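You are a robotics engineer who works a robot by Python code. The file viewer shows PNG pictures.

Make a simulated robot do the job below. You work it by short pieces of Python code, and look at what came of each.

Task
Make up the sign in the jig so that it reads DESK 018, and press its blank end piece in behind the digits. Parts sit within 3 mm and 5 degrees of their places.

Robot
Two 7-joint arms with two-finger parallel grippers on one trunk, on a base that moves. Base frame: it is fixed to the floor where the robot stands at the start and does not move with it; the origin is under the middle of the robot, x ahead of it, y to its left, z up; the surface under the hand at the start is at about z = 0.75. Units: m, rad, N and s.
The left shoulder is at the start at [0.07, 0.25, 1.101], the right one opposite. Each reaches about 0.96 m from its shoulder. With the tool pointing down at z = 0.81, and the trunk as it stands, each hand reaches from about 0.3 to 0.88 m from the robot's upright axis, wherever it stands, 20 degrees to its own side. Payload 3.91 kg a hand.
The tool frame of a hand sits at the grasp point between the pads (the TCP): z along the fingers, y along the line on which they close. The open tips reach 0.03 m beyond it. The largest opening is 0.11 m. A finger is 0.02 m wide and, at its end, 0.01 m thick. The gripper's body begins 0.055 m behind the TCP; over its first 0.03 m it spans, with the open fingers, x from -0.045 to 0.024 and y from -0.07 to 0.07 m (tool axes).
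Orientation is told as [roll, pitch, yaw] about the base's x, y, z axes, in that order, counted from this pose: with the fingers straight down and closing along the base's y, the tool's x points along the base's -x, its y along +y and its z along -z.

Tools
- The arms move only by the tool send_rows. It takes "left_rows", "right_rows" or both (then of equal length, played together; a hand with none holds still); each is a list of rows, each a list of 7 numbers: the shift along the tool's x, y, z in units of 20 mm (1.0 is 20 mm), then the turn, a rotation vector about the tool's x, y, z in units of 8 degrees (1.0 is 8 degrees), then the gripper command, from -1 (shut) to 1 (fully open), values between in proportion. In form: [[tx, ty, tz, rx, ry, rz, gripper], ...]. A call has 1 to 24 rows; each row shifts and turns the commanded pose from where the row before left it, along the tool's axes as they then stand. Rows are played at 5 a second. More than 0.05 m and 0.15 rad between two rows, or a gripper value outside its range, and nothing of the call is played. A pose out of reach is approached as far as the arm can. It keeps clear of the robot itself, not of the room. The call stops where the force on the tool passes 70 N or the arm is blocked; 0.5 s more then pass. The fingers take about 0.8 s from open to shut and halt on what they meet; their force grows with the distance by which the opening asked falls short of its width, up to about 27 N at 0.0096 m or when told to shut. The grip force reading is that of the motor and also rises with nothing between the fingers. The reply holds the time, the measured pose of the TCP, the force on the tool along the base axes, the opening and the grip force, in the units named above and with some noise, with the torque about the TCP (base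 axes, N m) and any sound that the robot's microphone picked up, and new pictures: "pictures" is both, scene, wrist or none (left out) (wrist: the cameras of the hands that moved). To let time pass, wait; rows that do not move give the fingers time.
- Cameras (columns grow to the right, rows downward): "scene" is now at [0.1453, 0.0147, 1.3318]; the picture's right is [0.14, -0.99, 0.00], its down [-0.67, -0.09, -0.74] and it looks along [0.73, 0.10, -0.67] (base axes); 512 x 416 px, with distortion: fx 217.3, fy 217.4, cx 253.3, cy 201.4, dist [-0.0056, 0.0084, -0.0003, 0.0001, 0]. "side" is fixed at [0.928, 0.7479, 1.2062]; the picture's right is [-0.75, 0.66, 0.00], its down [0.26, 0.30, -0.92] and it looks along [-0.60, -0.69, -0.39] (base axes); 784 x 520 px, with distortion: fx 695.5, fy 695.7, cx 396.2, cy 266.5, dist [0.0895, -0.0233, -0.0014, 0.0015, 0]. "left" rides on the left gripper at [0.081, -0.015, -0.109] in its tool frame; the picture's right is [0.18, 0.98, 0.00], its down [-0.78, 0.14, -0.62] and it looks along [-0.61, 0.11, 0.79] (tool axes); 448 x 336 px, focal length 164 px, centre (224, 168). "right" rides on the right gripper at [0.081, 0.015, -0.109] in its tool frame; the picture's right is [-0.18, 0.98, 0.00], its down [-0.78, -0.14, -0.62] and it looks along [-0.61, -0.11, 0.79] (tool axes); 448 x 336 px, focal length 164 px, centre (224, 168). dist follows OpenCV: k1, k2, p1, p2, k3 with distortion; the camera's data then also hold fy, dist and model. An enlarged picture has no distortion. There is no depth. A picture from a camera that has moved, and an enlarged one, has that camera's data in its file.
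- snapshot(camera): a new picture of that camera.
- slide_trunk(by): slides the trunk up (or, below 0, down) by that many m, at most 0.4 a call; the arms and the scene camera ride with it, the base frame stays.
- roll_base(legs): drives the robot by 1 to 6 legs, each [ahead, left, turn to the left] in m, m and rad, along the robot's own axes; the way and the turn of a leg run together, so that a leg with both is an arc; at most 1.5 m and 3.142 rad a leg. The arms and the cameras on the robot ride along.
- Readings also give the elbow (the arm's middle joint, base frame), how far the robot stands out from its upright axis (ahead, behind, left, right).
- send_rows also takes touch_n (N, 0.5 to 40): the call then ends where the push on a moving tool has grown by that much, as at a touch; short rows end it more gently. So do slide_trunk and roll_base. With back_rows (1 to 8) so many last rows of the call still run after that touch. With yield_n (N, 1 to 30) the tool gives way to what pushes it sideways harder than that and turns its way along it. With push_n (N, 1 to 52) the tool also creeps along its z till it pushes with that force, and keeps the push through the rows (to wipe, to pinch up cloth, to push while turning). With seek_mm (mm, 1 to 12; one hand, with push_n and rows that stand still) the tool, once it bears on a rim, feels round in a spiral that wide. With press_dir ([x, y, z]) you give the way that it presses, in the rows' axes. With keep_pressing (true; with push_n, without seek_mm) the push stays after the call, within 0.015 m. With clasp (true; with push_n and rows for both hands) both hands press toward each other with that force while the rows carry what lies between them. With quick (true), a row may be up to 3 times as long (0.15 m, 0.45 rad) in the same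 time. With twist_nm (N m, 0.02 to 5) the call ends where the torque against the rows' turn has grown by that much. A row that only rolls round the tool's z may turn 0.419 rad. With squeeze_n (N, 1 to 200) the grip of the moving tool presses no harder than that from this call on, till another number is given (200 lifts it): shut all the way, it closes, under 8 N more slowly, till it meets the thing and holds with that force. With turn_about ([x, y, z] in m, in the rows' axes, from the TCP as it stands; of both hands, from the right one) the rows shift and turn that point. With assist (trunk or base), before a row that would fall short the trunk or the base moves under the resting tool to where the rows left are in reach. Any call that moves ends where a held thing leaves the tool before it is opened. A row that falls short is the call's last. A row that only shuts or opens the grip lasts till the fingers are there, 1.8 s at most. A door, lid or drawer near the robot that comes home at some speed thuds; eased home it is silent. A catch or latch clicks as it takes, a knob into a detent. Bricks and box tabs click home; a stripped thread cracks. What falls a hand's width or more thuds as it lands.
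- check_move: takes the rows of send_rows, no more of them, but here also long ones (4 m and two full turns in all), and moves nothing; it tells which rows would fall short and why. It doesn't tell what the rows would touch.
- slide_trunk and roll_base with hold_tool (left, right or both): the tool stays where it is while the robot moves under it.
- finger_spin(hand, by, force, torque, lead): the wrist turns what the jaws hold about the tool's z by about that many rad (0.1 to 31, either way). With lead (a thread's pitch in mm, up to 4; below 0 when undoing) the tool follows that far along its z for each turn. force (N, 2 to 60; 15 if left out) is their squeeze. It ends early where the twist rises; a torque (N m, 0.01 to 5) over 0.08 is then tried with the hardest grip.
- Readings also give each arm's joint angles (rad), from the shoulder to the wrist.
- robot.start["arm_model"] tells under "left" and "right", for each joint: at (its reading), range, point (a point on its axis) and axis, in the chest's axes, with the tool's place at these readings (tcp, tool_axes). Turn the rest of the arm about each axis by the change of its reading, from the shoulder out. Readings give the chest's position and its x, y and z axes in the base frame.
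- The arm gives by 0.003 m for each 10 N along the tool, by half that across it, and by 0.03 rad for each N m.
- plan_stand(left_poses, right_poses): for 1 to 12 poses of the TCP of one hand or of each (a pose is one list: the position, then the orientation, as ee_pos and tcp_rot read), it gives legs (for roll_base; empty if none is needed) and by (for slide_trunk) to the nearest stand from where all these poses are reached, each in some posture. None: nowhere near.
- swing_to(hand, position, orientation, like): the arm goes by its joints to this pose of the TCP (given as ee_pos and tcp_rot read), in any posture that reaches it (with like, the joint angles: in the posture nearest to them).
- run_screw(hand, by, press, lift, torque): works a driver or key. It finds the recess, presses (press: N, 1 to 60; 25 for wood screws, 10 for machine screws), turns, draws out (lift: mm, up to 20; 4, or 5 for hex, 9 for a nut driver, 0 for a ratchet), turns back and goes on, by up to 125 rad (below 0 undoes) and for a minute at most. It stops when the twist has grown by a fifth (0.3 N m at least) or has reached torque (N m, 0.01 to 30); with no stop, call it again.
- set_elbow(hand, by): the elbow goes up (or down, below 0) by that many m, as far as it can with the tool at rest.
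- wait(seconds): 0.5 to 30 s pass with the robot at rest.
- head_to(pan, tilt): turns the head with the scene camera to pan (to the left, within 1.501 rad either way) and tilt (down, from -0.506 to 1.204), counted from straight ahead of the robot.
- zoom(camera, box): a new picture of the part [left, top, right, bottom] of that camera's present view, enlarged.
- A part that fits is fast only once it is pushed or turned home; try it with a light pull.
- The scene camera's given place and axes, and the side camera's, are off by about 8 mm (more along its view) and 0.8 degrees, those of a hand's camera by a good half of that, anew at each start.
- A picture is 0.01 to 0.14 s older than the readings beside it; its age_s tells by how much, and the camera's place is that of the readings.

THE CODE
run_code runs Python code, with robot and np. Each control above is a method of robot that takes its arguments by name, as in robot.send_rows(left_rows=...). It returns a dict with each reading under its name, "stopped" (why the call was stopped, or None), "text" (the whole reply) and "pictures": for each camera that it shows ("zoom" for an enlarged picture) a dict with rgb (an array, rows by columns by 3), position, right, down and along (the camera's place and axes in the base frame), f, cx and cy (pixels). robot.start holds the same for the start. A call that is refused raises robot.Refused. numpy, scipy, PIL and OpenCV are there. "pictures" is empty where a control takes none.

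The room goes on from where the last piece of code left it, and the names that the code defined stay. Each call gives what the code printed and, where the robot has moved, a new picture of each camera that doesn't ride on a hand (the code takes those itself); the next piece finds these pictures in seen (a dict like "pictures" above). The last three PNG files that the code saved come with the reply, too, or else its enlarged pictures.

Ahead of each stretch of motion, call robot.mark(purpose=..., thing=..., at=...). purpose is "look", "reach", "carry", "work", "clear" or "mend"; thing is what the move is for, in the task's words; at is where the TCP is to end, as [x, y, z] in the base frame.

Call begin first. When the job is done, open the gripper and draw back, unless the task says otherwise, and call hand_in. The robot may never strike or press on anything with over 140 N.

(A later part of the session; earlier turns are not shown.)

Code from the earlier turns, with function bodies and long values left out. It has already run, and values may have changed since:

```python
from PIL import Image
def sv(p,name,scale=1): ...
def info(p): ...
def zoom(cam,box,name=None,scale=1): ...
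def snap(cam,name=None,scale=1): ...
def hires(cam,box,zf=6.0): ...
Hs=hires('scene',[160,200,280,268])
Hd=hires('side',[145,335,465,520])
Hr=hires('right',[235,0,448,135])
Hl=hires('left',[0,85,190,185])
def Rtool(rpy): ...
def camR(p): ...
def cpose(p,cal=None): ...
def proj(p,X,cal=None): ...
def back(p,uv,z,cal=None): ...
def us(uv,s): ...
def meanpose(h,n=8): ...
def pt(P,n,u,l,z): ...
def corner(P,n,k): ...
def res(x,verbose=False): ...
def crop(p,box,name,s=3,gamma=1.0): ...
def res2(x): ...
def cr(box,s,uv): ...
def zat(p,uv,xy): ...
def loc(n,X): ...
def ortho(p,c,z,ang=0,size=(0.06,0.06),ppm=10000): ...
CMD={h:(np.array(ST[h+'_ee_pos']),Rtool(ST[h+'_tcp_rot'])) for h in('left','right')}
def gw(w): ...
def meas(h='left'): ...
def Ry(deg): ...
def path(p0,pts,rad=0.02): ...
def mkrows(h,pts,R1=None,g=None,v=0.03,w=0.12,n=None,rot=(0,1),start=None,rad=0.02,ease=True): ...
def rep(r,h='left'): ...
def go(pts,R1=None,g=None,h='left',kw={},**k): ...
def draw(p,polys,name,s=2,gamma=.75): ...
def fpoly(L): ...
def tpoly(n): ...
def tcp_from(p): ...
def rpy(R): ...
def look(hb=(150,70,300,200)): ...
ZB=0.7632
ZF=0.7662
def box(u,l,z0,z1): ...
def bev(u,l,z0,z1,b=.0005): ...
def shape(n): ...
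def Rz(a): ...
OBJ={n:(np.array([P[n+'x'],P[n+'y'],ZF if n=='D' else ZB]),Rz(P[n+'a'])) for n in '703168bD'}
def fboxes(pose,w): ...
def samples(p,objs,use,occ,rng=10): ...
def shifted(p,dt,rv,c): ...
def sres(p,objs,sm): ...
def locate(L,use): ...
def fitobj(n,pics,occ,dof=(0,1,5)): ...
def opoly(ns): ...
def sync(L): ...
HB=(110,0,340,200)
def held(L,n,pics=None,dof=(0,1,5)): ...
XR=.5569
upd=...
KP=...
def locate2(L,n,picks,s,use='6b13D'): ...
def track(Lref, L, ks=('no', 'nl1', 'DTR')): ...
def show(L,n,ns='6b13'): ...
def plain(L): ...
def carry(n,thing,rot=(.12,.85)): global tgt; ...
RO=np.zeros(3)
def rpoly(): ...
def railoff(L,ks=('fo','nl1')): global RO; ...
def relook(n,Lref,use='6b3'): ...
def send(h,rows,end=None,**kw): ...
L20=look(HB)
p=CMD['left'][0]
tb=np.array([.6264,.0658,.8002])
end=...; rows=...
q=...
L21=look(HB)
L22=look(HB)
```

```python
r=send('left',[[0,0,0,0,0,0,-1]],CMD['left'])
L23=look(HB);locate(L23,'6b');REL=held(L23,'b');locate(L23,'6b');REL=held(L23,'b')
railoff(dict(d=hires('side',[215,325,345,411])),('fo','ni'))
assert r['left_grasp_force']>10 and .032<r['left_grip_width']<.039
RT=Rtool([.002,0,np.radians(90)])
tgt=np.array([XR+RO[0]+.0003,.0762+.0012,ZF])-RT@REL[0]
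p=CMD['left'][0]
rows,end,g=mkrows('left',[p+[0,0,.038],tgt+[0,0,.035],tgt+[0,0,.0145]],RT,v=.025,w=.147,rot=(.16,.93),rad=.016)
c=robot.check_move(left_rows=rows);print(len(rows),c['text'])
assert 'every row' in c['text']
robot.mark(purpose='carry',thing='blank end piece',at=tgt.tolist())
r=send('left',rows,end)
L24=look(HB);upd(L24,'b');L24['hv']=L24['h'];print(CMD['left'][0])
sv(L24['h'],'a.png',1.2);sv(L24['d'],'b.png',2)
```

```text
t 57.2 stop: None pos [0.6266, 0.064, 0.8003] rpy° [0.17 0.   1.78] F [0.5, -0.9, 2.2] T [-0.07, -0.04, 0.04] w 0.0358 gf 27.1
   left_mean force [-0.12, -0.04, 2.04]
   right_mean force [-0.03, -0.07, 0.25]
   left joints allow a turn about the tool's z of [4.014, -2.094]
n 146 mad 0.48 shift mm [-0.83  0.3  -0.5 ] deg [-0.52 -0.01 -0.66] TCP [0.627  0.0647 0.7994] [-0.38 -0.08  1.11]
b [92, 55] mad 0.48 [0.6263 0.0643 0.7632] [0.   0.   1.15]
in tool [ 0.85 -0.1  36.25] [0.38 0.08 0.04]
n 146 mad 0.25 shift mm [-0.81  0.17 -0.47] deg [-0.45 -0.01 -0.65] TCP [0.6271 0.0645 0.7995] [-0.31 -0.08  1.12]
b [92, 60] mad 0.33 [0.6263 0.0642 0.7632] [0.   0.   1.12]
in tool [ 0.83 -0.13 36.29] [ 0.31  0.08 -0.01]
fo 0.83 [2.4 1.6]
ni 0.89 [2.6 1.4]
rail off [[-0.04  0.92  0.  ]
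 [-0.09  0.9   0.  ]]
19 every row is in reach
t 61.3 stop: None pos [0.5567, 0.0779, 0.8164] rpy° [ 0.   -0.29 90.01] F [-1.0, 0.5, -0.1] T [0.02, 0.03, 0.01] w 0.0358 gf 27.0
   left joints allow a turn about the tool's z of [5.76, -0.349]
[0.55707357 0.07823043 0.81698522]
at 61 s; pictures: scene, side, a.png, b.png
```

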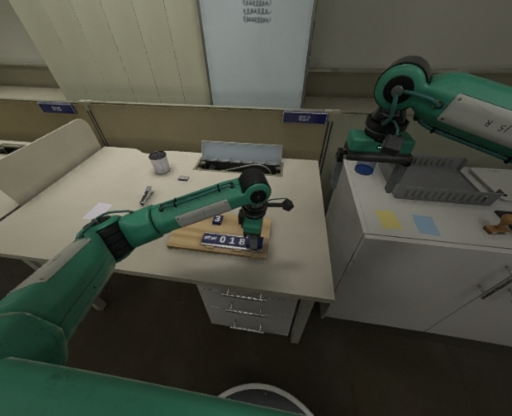

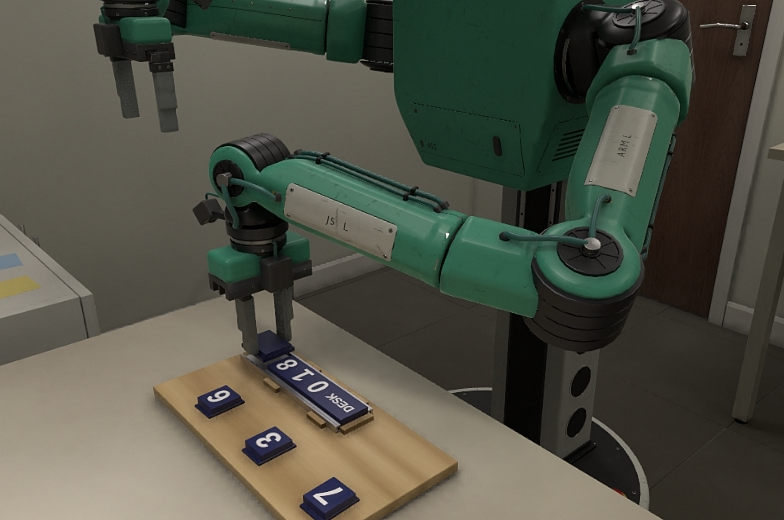

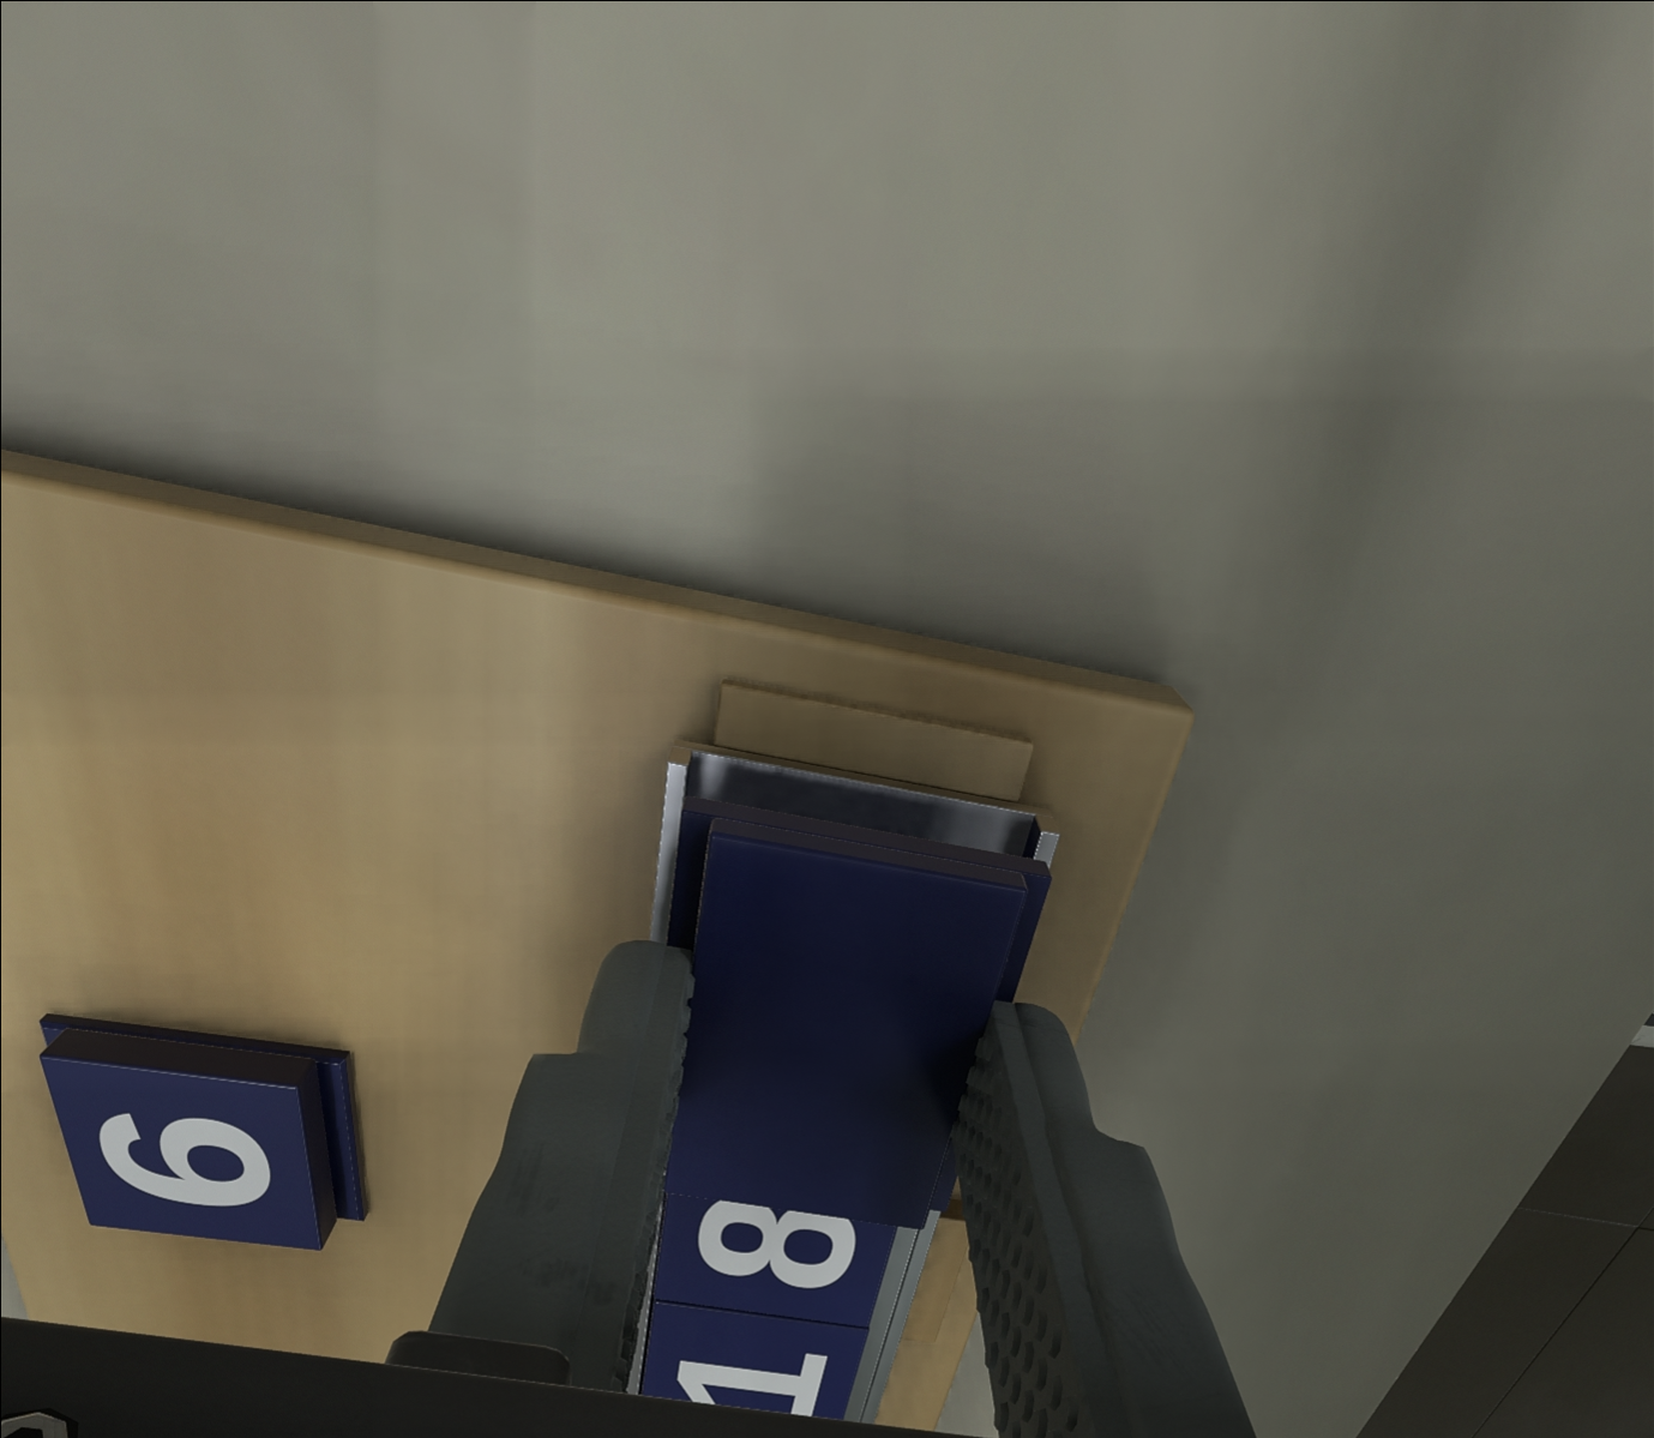

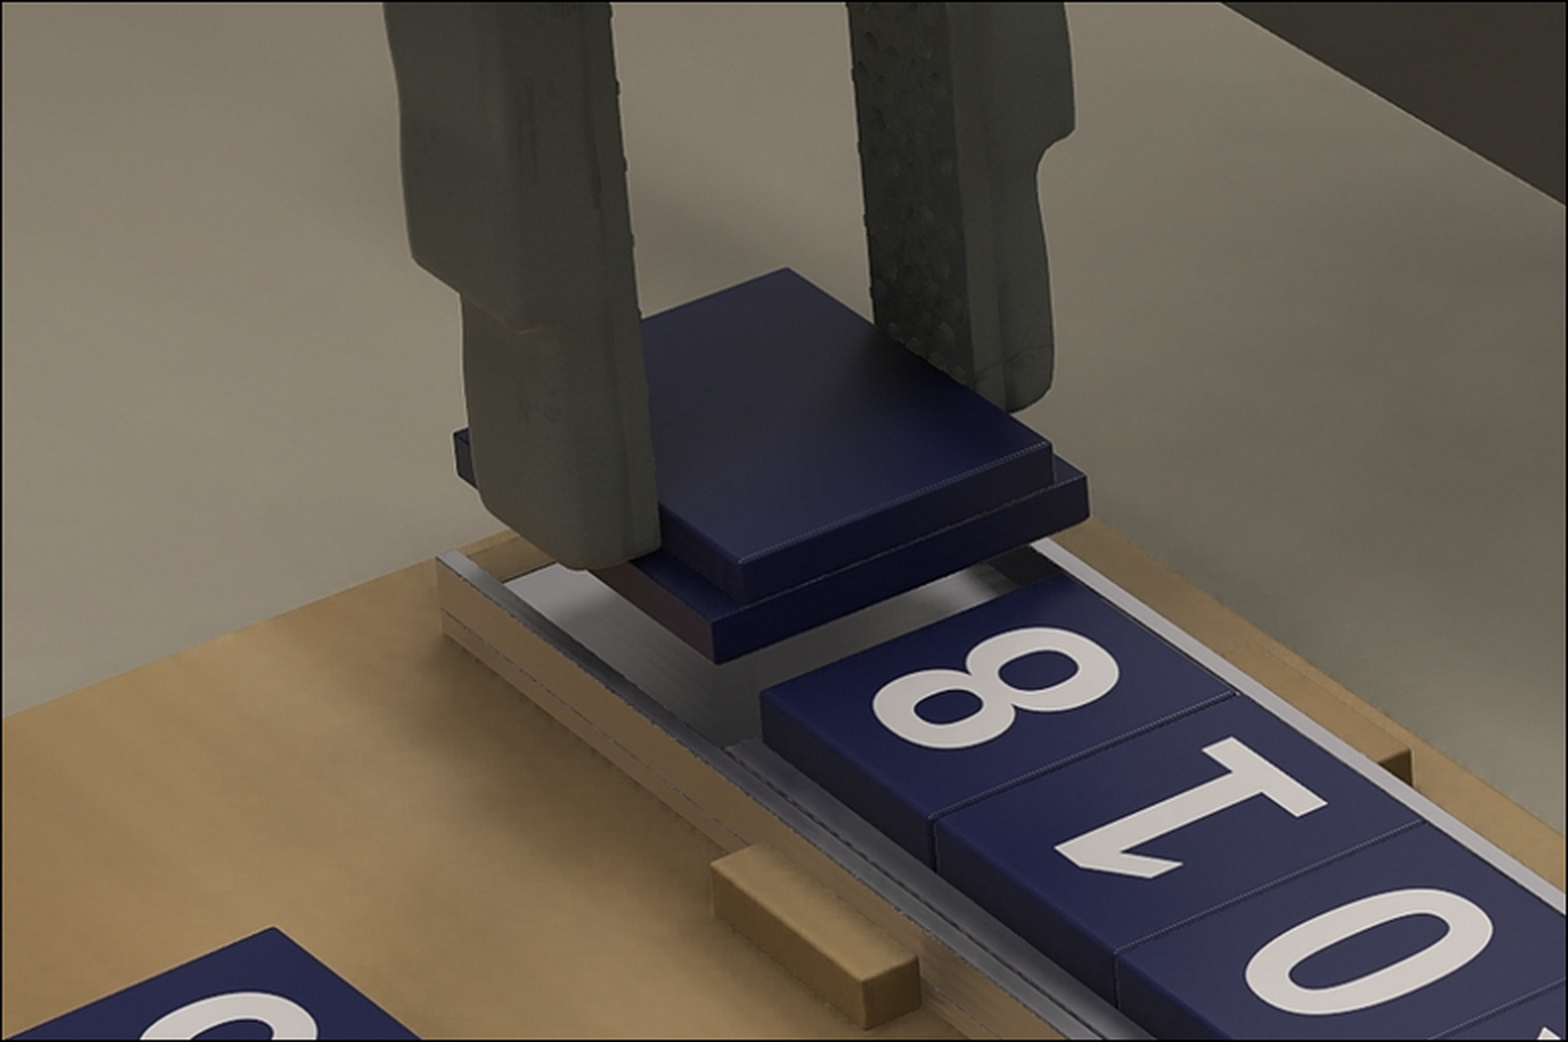

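```python
railoff(L24,('fo',))
locate2(L24,'b',dict(fo=(668,763),fi=(687,766),ni=(1041,831),no=(1060,834)),1.2,use='6')
def show2(L,n='b'):
    draw(L['hv'],opoly(n+'68')+rpoly(),'a.png',2.5,.8);Image.open('a.png').crop((1100,1350,2500,2750)).save('a.png');draw(L['d'],opoly(n+'8')+rpoly(),'b.png',2)
    print('off mm',((OBJ[n][0]-[XR+RO[0],.0760+RO[1],ZF])*1e3).round(2))
show2(L24)
```

```text
fo 0.77 [2.4 0.8]
rail off [[-0.21  0.62  0.  ]]
0 0 [-0.2 -0.7  0.3 -0.2  0.3  0.3 -0.4  0.6] tile [0.5566 0.0768 0.78  ] [ 0.22 -0.26 90.03]
97 56 [-1.3 -1.  -0.9 -0.5 -2.2 -0.4 -2.9 -0.1] tile [0.5564 0.0767 0.7805] [ 0.25  0.31 90.02]
97 60 [-1.5 -1.1 -1.1 -0.6 -2.3 -0.5 -3.  -0.3] tile [0.5564 0.0767 0.7805] [ 0.28  0.28 90.01]
TCP [0.5562 0.0776 0.8168] [-4.000e-02  2.000e-01  9.002e+01] cmd [0.5571 0.0782 0.817 ]
off mm [-0.29  0.05 14.3 ]
at 61 s; pictures: a.png, b.png
```

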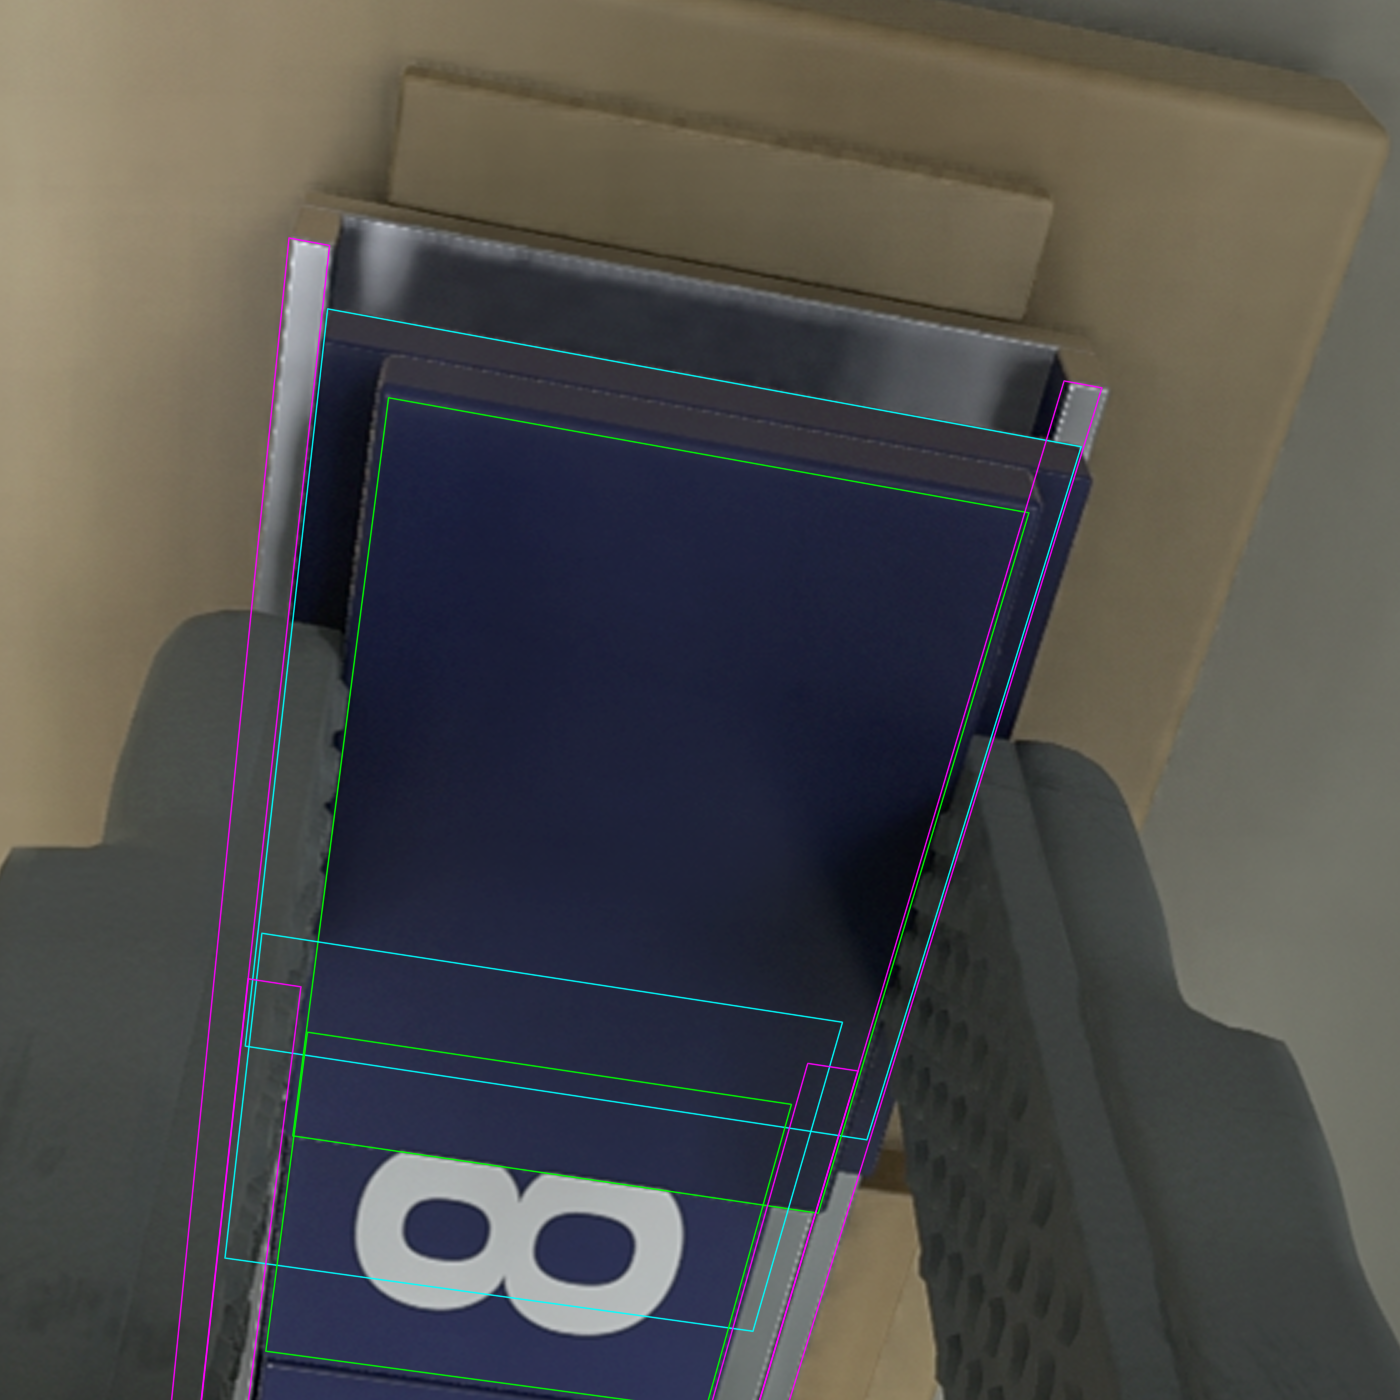

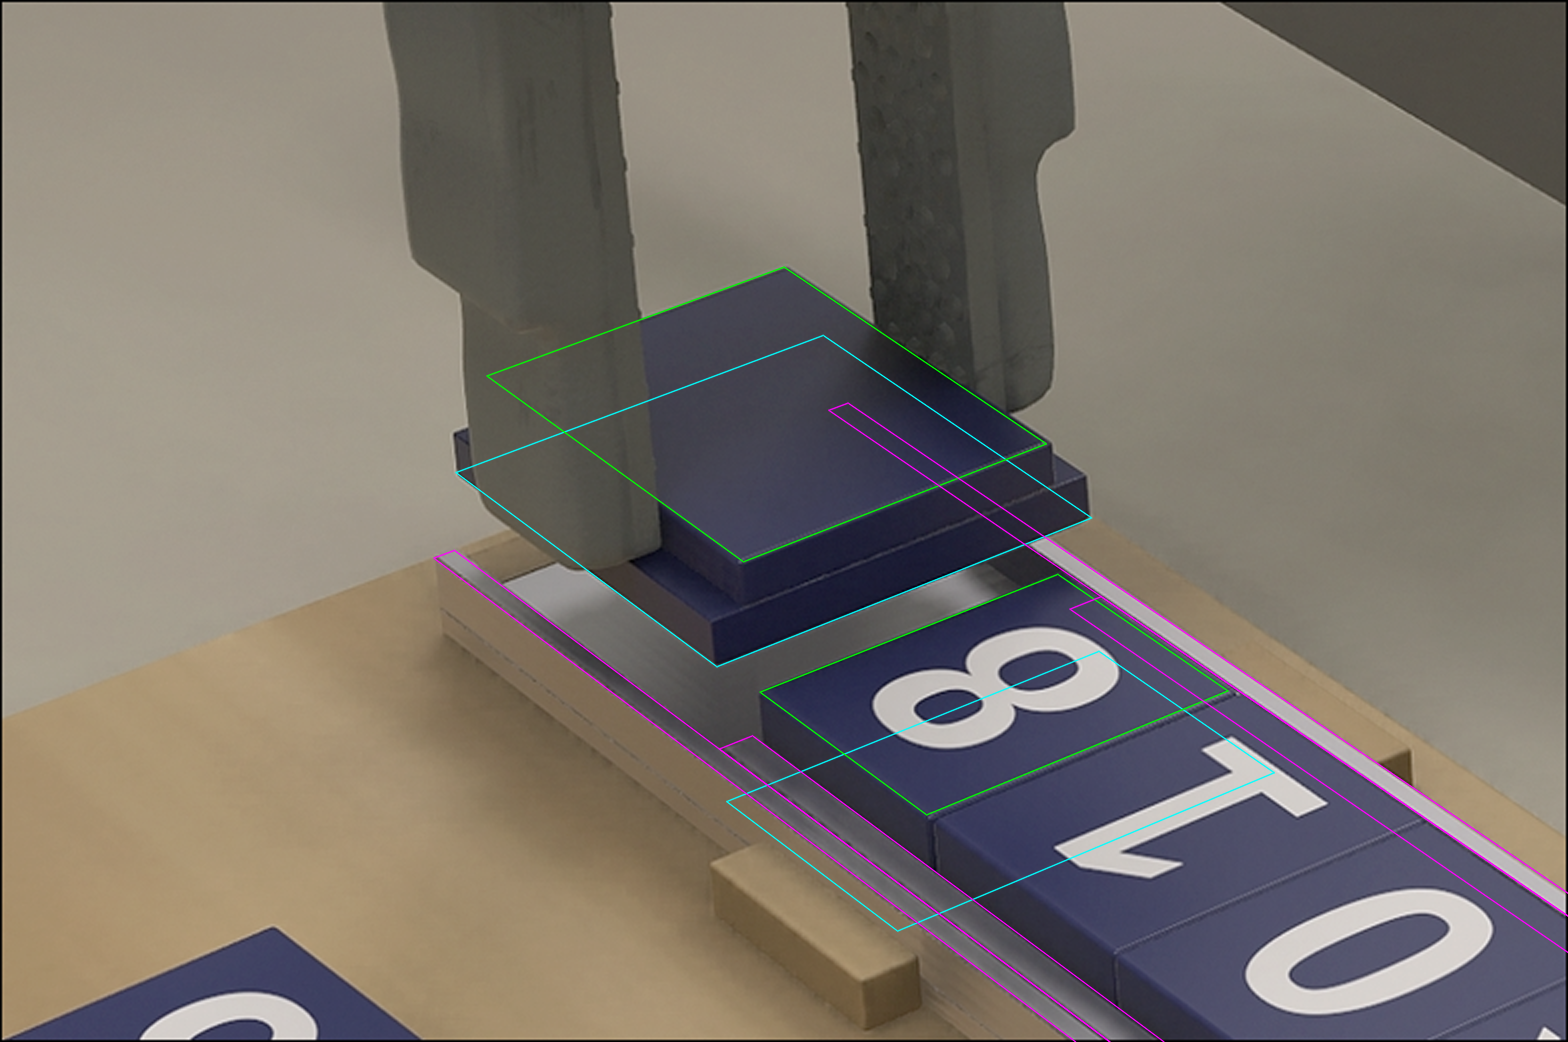

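```python
r=go([CMD['left'][0]+[0,-.0006,-.002],CMD['left'][0]+[0,-.0006,-.007]],n=3,ease=False,kw=dict(touch_n=3))
def relook2(Lref):
    L=look(HB);railoff(L,('fo',));upd(L,'b');pk=track(Lref,L,('fi','ni'))
    for k,uv in(('fi',(687,766)),('ni',(1041,831))):
        if k in pk: pk[k]=pk[k]+us(uv,1.2)-proj(Lref['hv'],KP[k])
    locate2(L,'b',pk,1,use='6');show2(L);return L
L25=relook2(L24)
```

```text
t 62.3 stop: None pos [0.5559, 0.0762, 0.8082] rpy° [ 0.   -0.29 90.01] F [-0.5, 0.2, 0.5] T [-0.03, 0.01, -0.02] w 0.0358 gf 27.2
   left joints allow a turn about the tool's z of [5.76, -0.349]
fo 0.42 [ 15.  -28.4]
rail off []
fi 0.86 [-11.6   2.8]
ni 0.5 [-10.4  18.4]
0 0 [ 0. -0.] tile [0.5564 0.0765 0.7711] [ 0.34 -0.25 89.92]
68 14 [ 2.  -2.7] tile [0.5567 0.0769 0.7713] [ 0.36 -0.35 89.82]
71 12 [ 2.4 -2.4] tile [0.5567 0.0769 0.7711] [ 0.29 -0.35 89.84]
TCP [0.5566 0.0775 0.8074] [-2.000e-02 -4.300e-01  8.984e+01] cmd [0.5571 0.0776 0.81  ]
off mm [0.03 0.31 4.91]
at 62 s; pictures: scene, side, a.png, b.png
```

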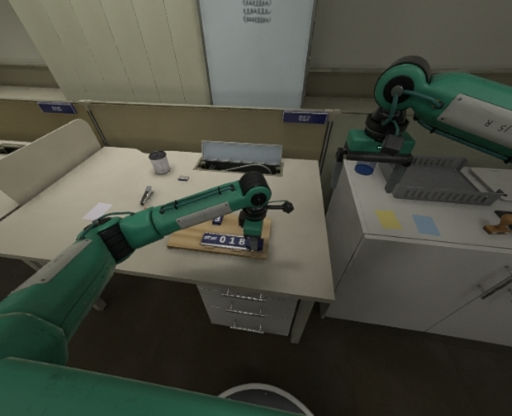

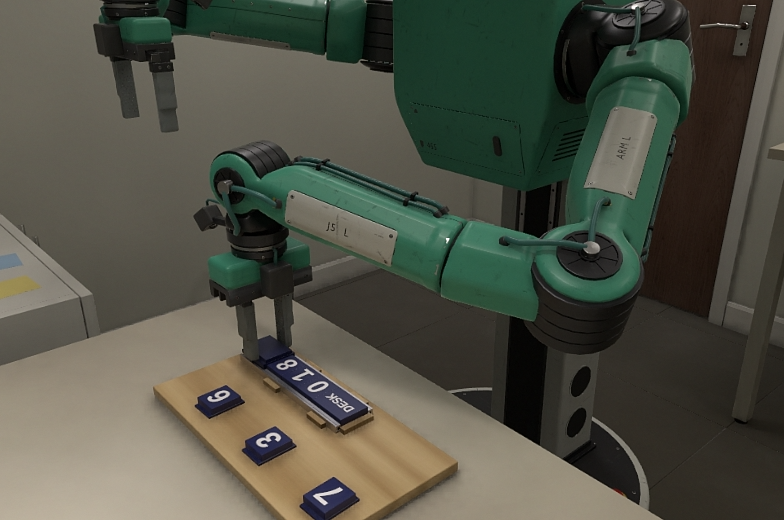

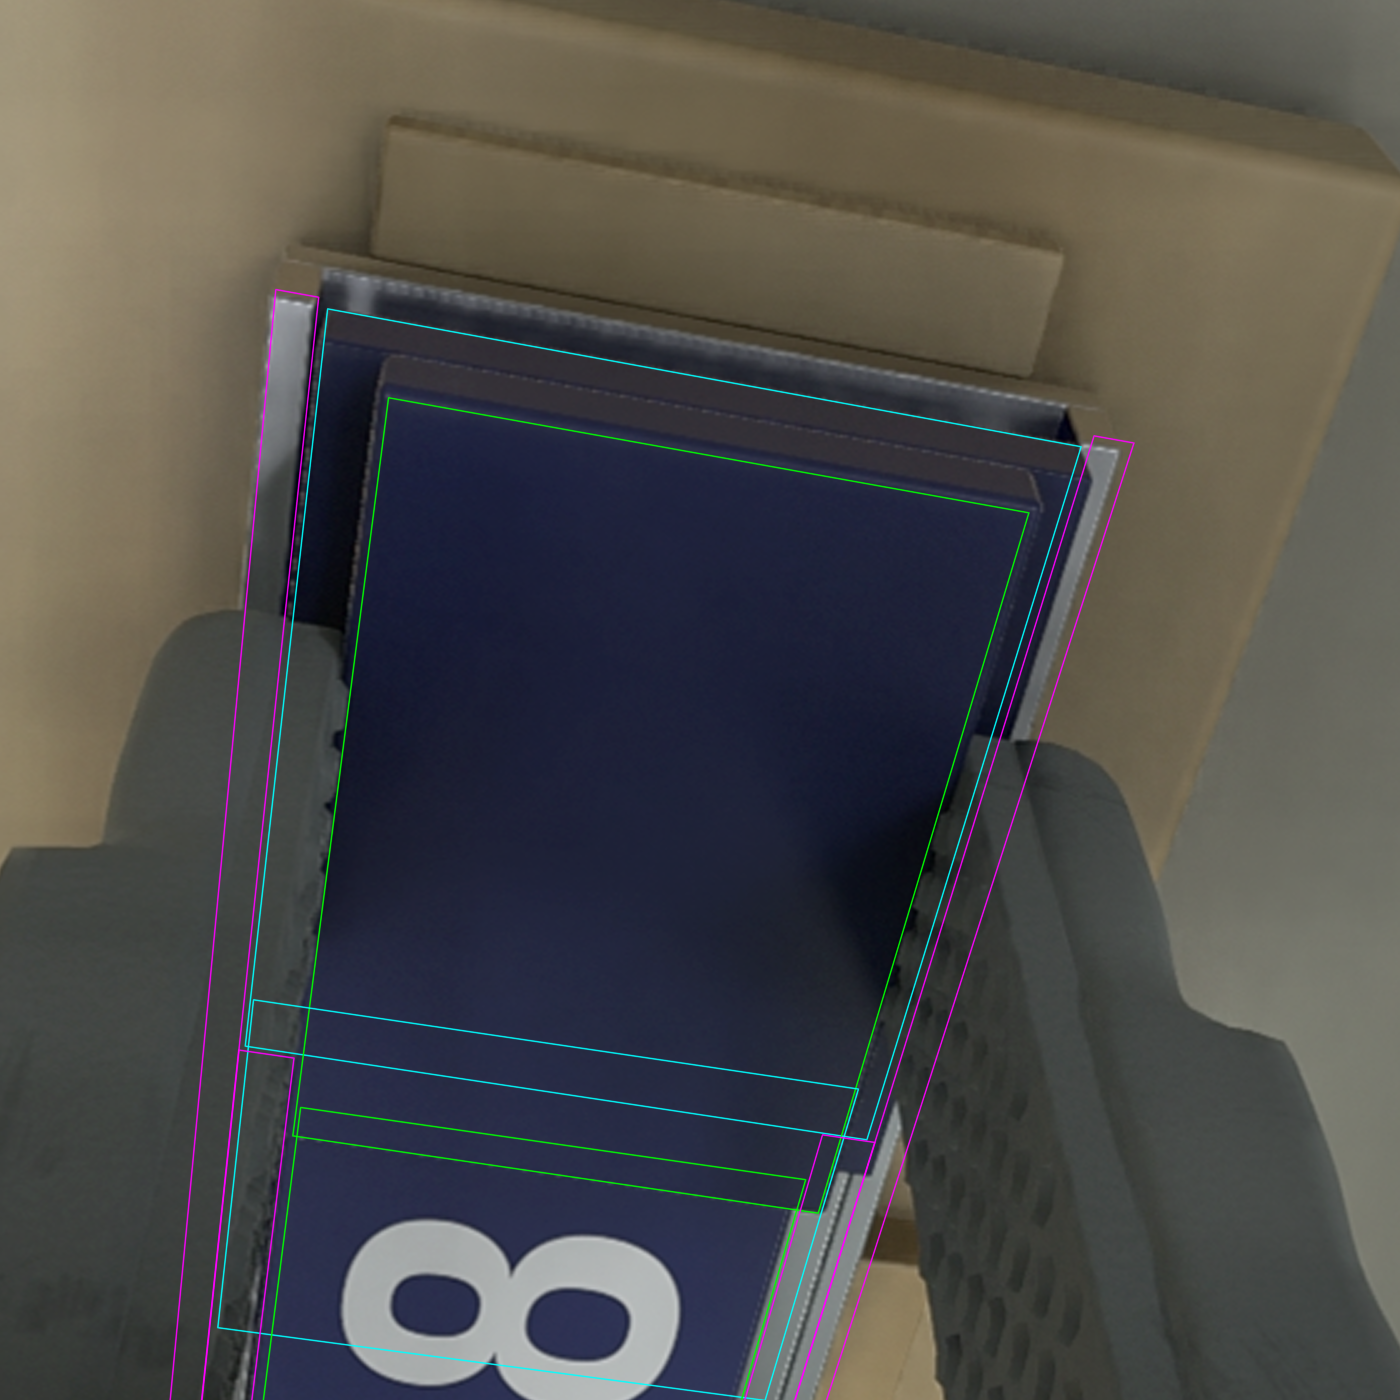

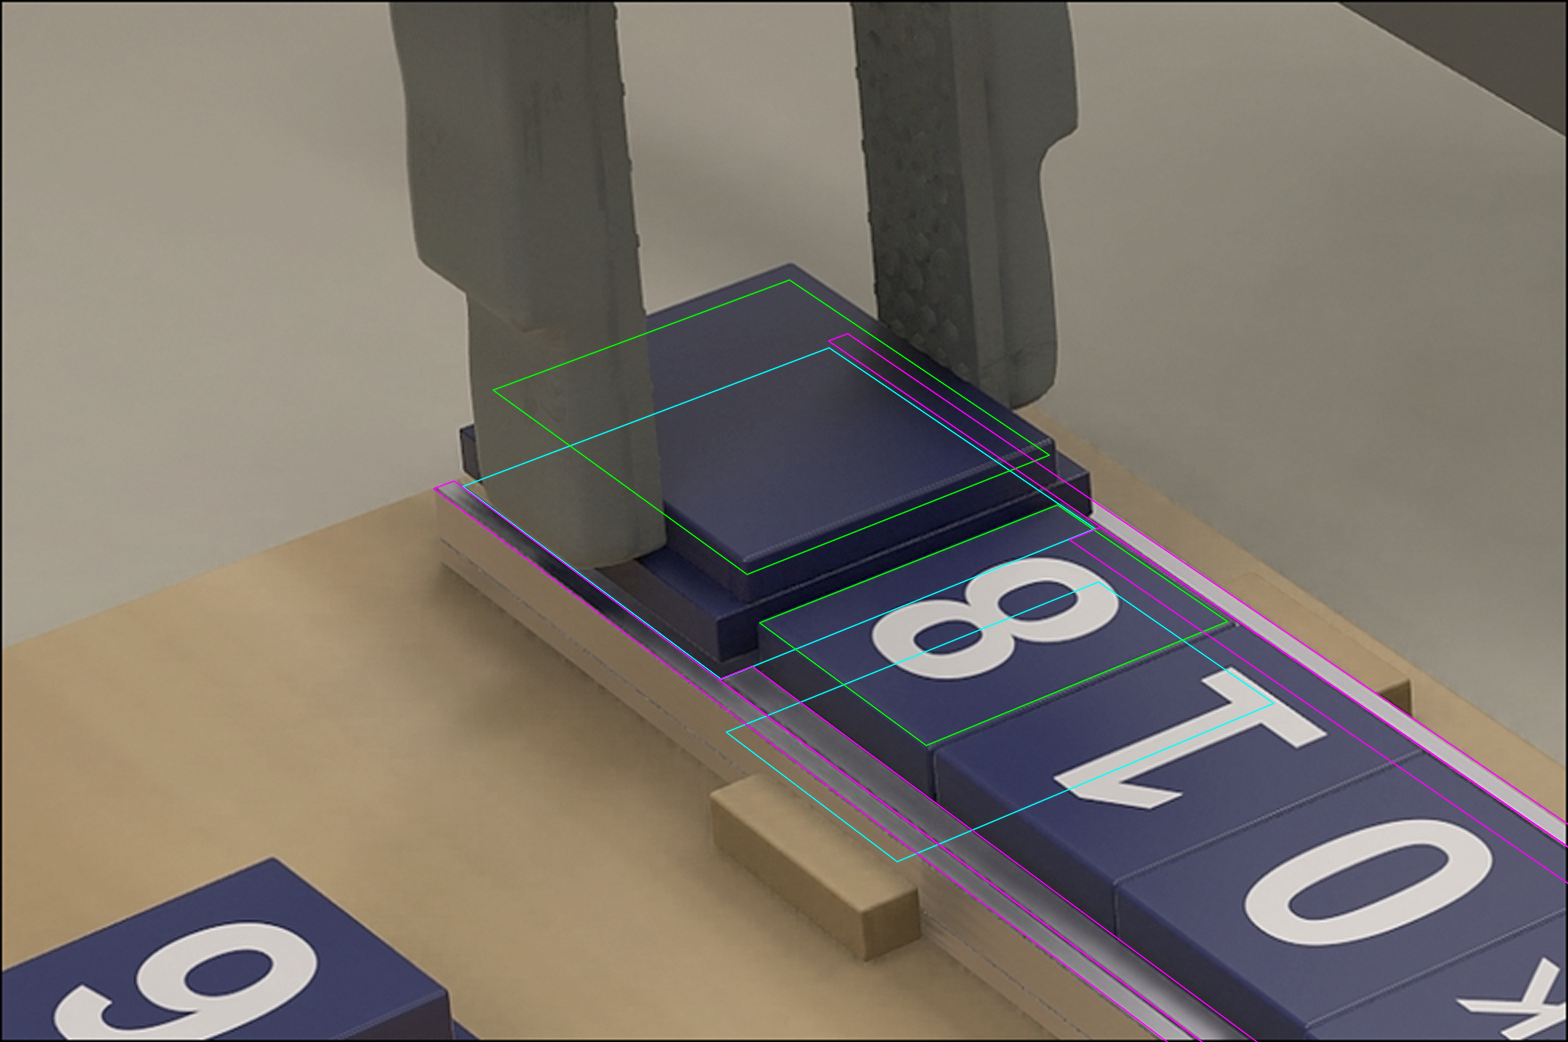

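```python
def pk2(**k): return {a:(b[0]+1100,b[1]+1350) for a,b in k.items()}
locate2(L25,'b',pk2(fo=(271,297),fi=(313,303),ni=(1078,444),no=(1119,451)),2.5,use='6');show2(L25)
```

```text
0 0 [-0.2  0.  -0.   0.7  0.5 -0.4 -0.2 -0.3] tile [0.5563 0.0759 0.7724] [ 0.32 -0.25 89.97]
69 26 [-1.1 -0.7 -1.  -0.  -0.5 -1.4 -1.1 -1.3] tile [0.5562 0.076  0.7725] [ 0.39 -0.23 89.94]
72 29 [-1.4 -0.8 -1.2 -0.2 -0.6 -1.5 -1.3 -1.5] tile [0.5562 0.076  0.7725] [ 0.38 -0.22 89.93]
TCP [0.5561 0.0766 0.8088] [ 7.000e-02 -3.000e-01  8.994e+01] cmd [0.5571 0.0776 0.81  ]
off mm [-0.51 -0.64  6.32]
at 62 s; pictures: a.png, b.png
```

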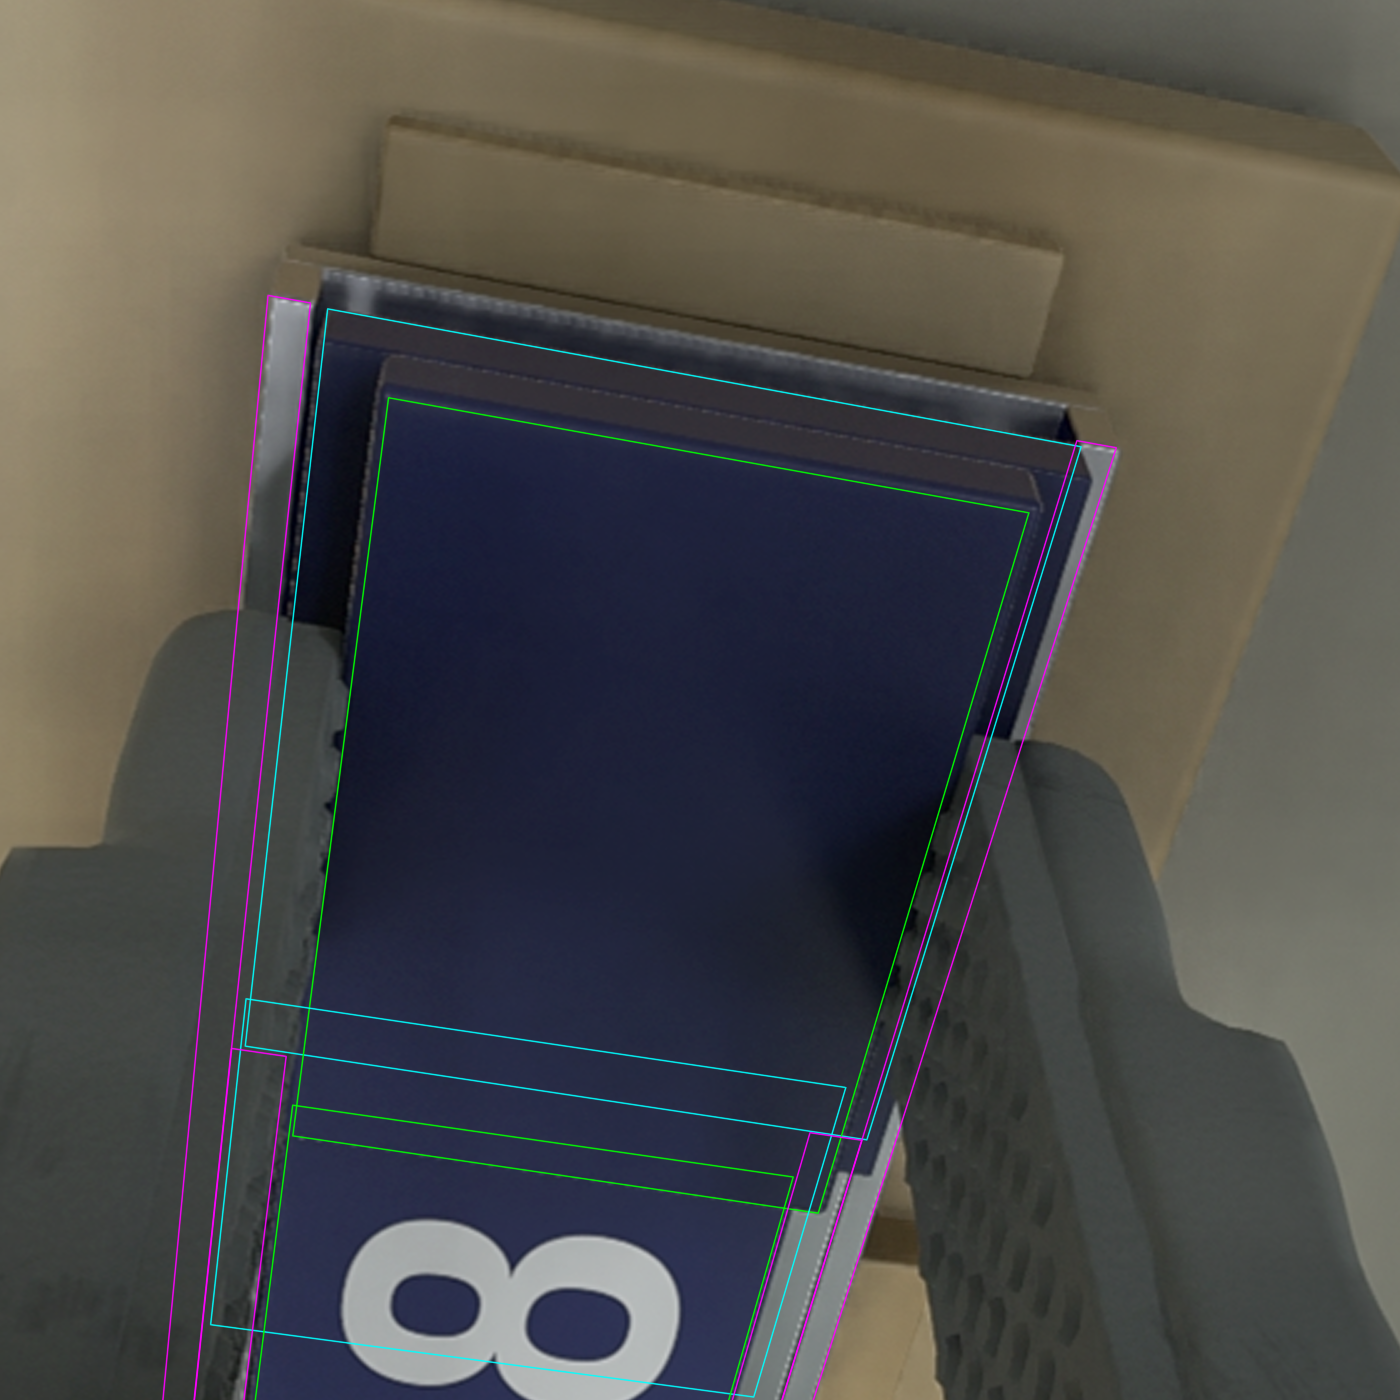

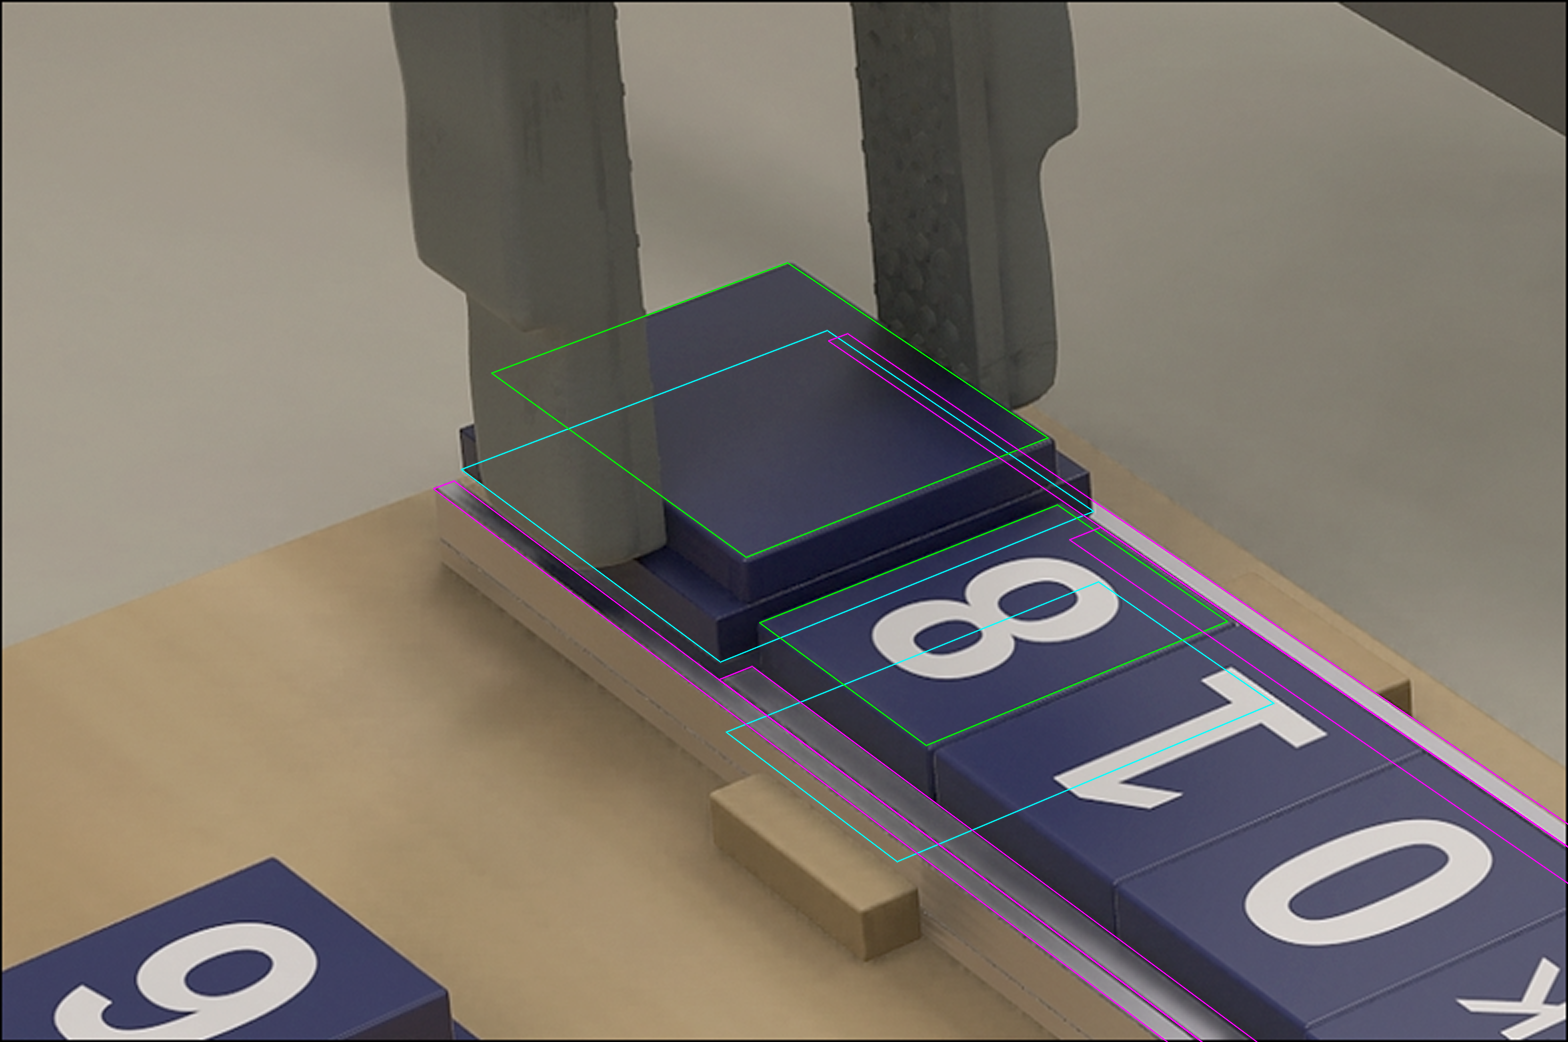

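```python
p=CMD['left'][0]
robot.mark(purpose='work',thing='blank end piece',at=[.5565,.077,.8025])
r1,e1,g=mkrows('left',[p+[.0004,.0003,-.0005]],n=1,ease=False)
r2,e2,g=mkrows('left',[p+[.0004,.0004,-.011]],n=7,ease=False,start=e1)
r=send('left',r1+r2,e2,touch_n=8);print(r['text'])
L26=look(HB)
def plain2(L):
    draw(L['h'],[],'a.png',2.5,.8);Image.open('a.png').crop((1100,1350,2500,2750)).save('a.png');draw(L['d'],[],'b.png',2)
plain2(L26)
```

```text
t 64.7 stop: stopped in row 8 (left hand): the force on the tool changed by as much as was asked; the commanded pose now lies on the row's line, as far along as the tool got pos [0.5574, 0.0774, 0.8032] rpy° [-1.10e-01  6.00e-02  8.99e+01] F [0.0, -2.3, 0.7] T [-0.06, -0.02, -0.02] w 0.0358 gf 26.4
   left joints allow a turn about the tool's z of [5.76, -0.349]
   heard snap
   stopped in row 8 (left hand) the force on the tool changed by as much as was asked; the commanded pose now lies on the row's line, as far along as the tool got
time_s: 64.7
left_ee_pos: [0.5574, 0.0774, 0.8032]
left_tcp_rot: [-0.002, 0.001, 1.569]
left_force: [0.0, -2.3, 0.7]
left_torque: [-0.06, -0.02, -0.02]
left_grip_width: 0.0358
left_grasp_force: 26.4
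left_joint angles: [1.072, 0.452, -1.203, 1.758, 1.143, -1.768, 2.749]
left_elbow: [0.3982, 0.4088, 0.9297]
right_ee_pos: [0.5638, -0.1711, 1.0501]
right_tcp_rot: [0.0, 0.002, 0.0]
right_force: [-0.1, -0.5, -0.4]
right_torque: [0.01, 0.01, 0.03]
right_grip_width: 0.1102
right_grasp_force: 0.0
right_joint angles: [1.74, 0.682, -1.419, 1.782, -1.386, 1.792, -2.012]
right_elbow: [0.3884, -0.4882, 1.1595]
left joints allow a turn about the tool's z of: [5.76, -0.349]
trunk travel left (down, up): [-0.535, 0.405]
robot x, y, heading: [0.0022, -0.0013, 0.001]
stands out: [0.616, 0.29, 0.484, 0.563]
chest position: [0.0047, -0.0004, 1.1009]
chest axes: [[1.0, 0.0, -0.0042], [0.0, 1.0, 0.0006], [0.0042, -0.0006, 1.0]]
head pan, tilt: [0.138, 0.733]
heard: snap
stopped in row 8 (left hand): the force on the tool changed by as much as was asked; the commanded pose now lies on the row's line, as far along as the tool got
at 65 s; pictures: scene, side, a.png, b.png
```

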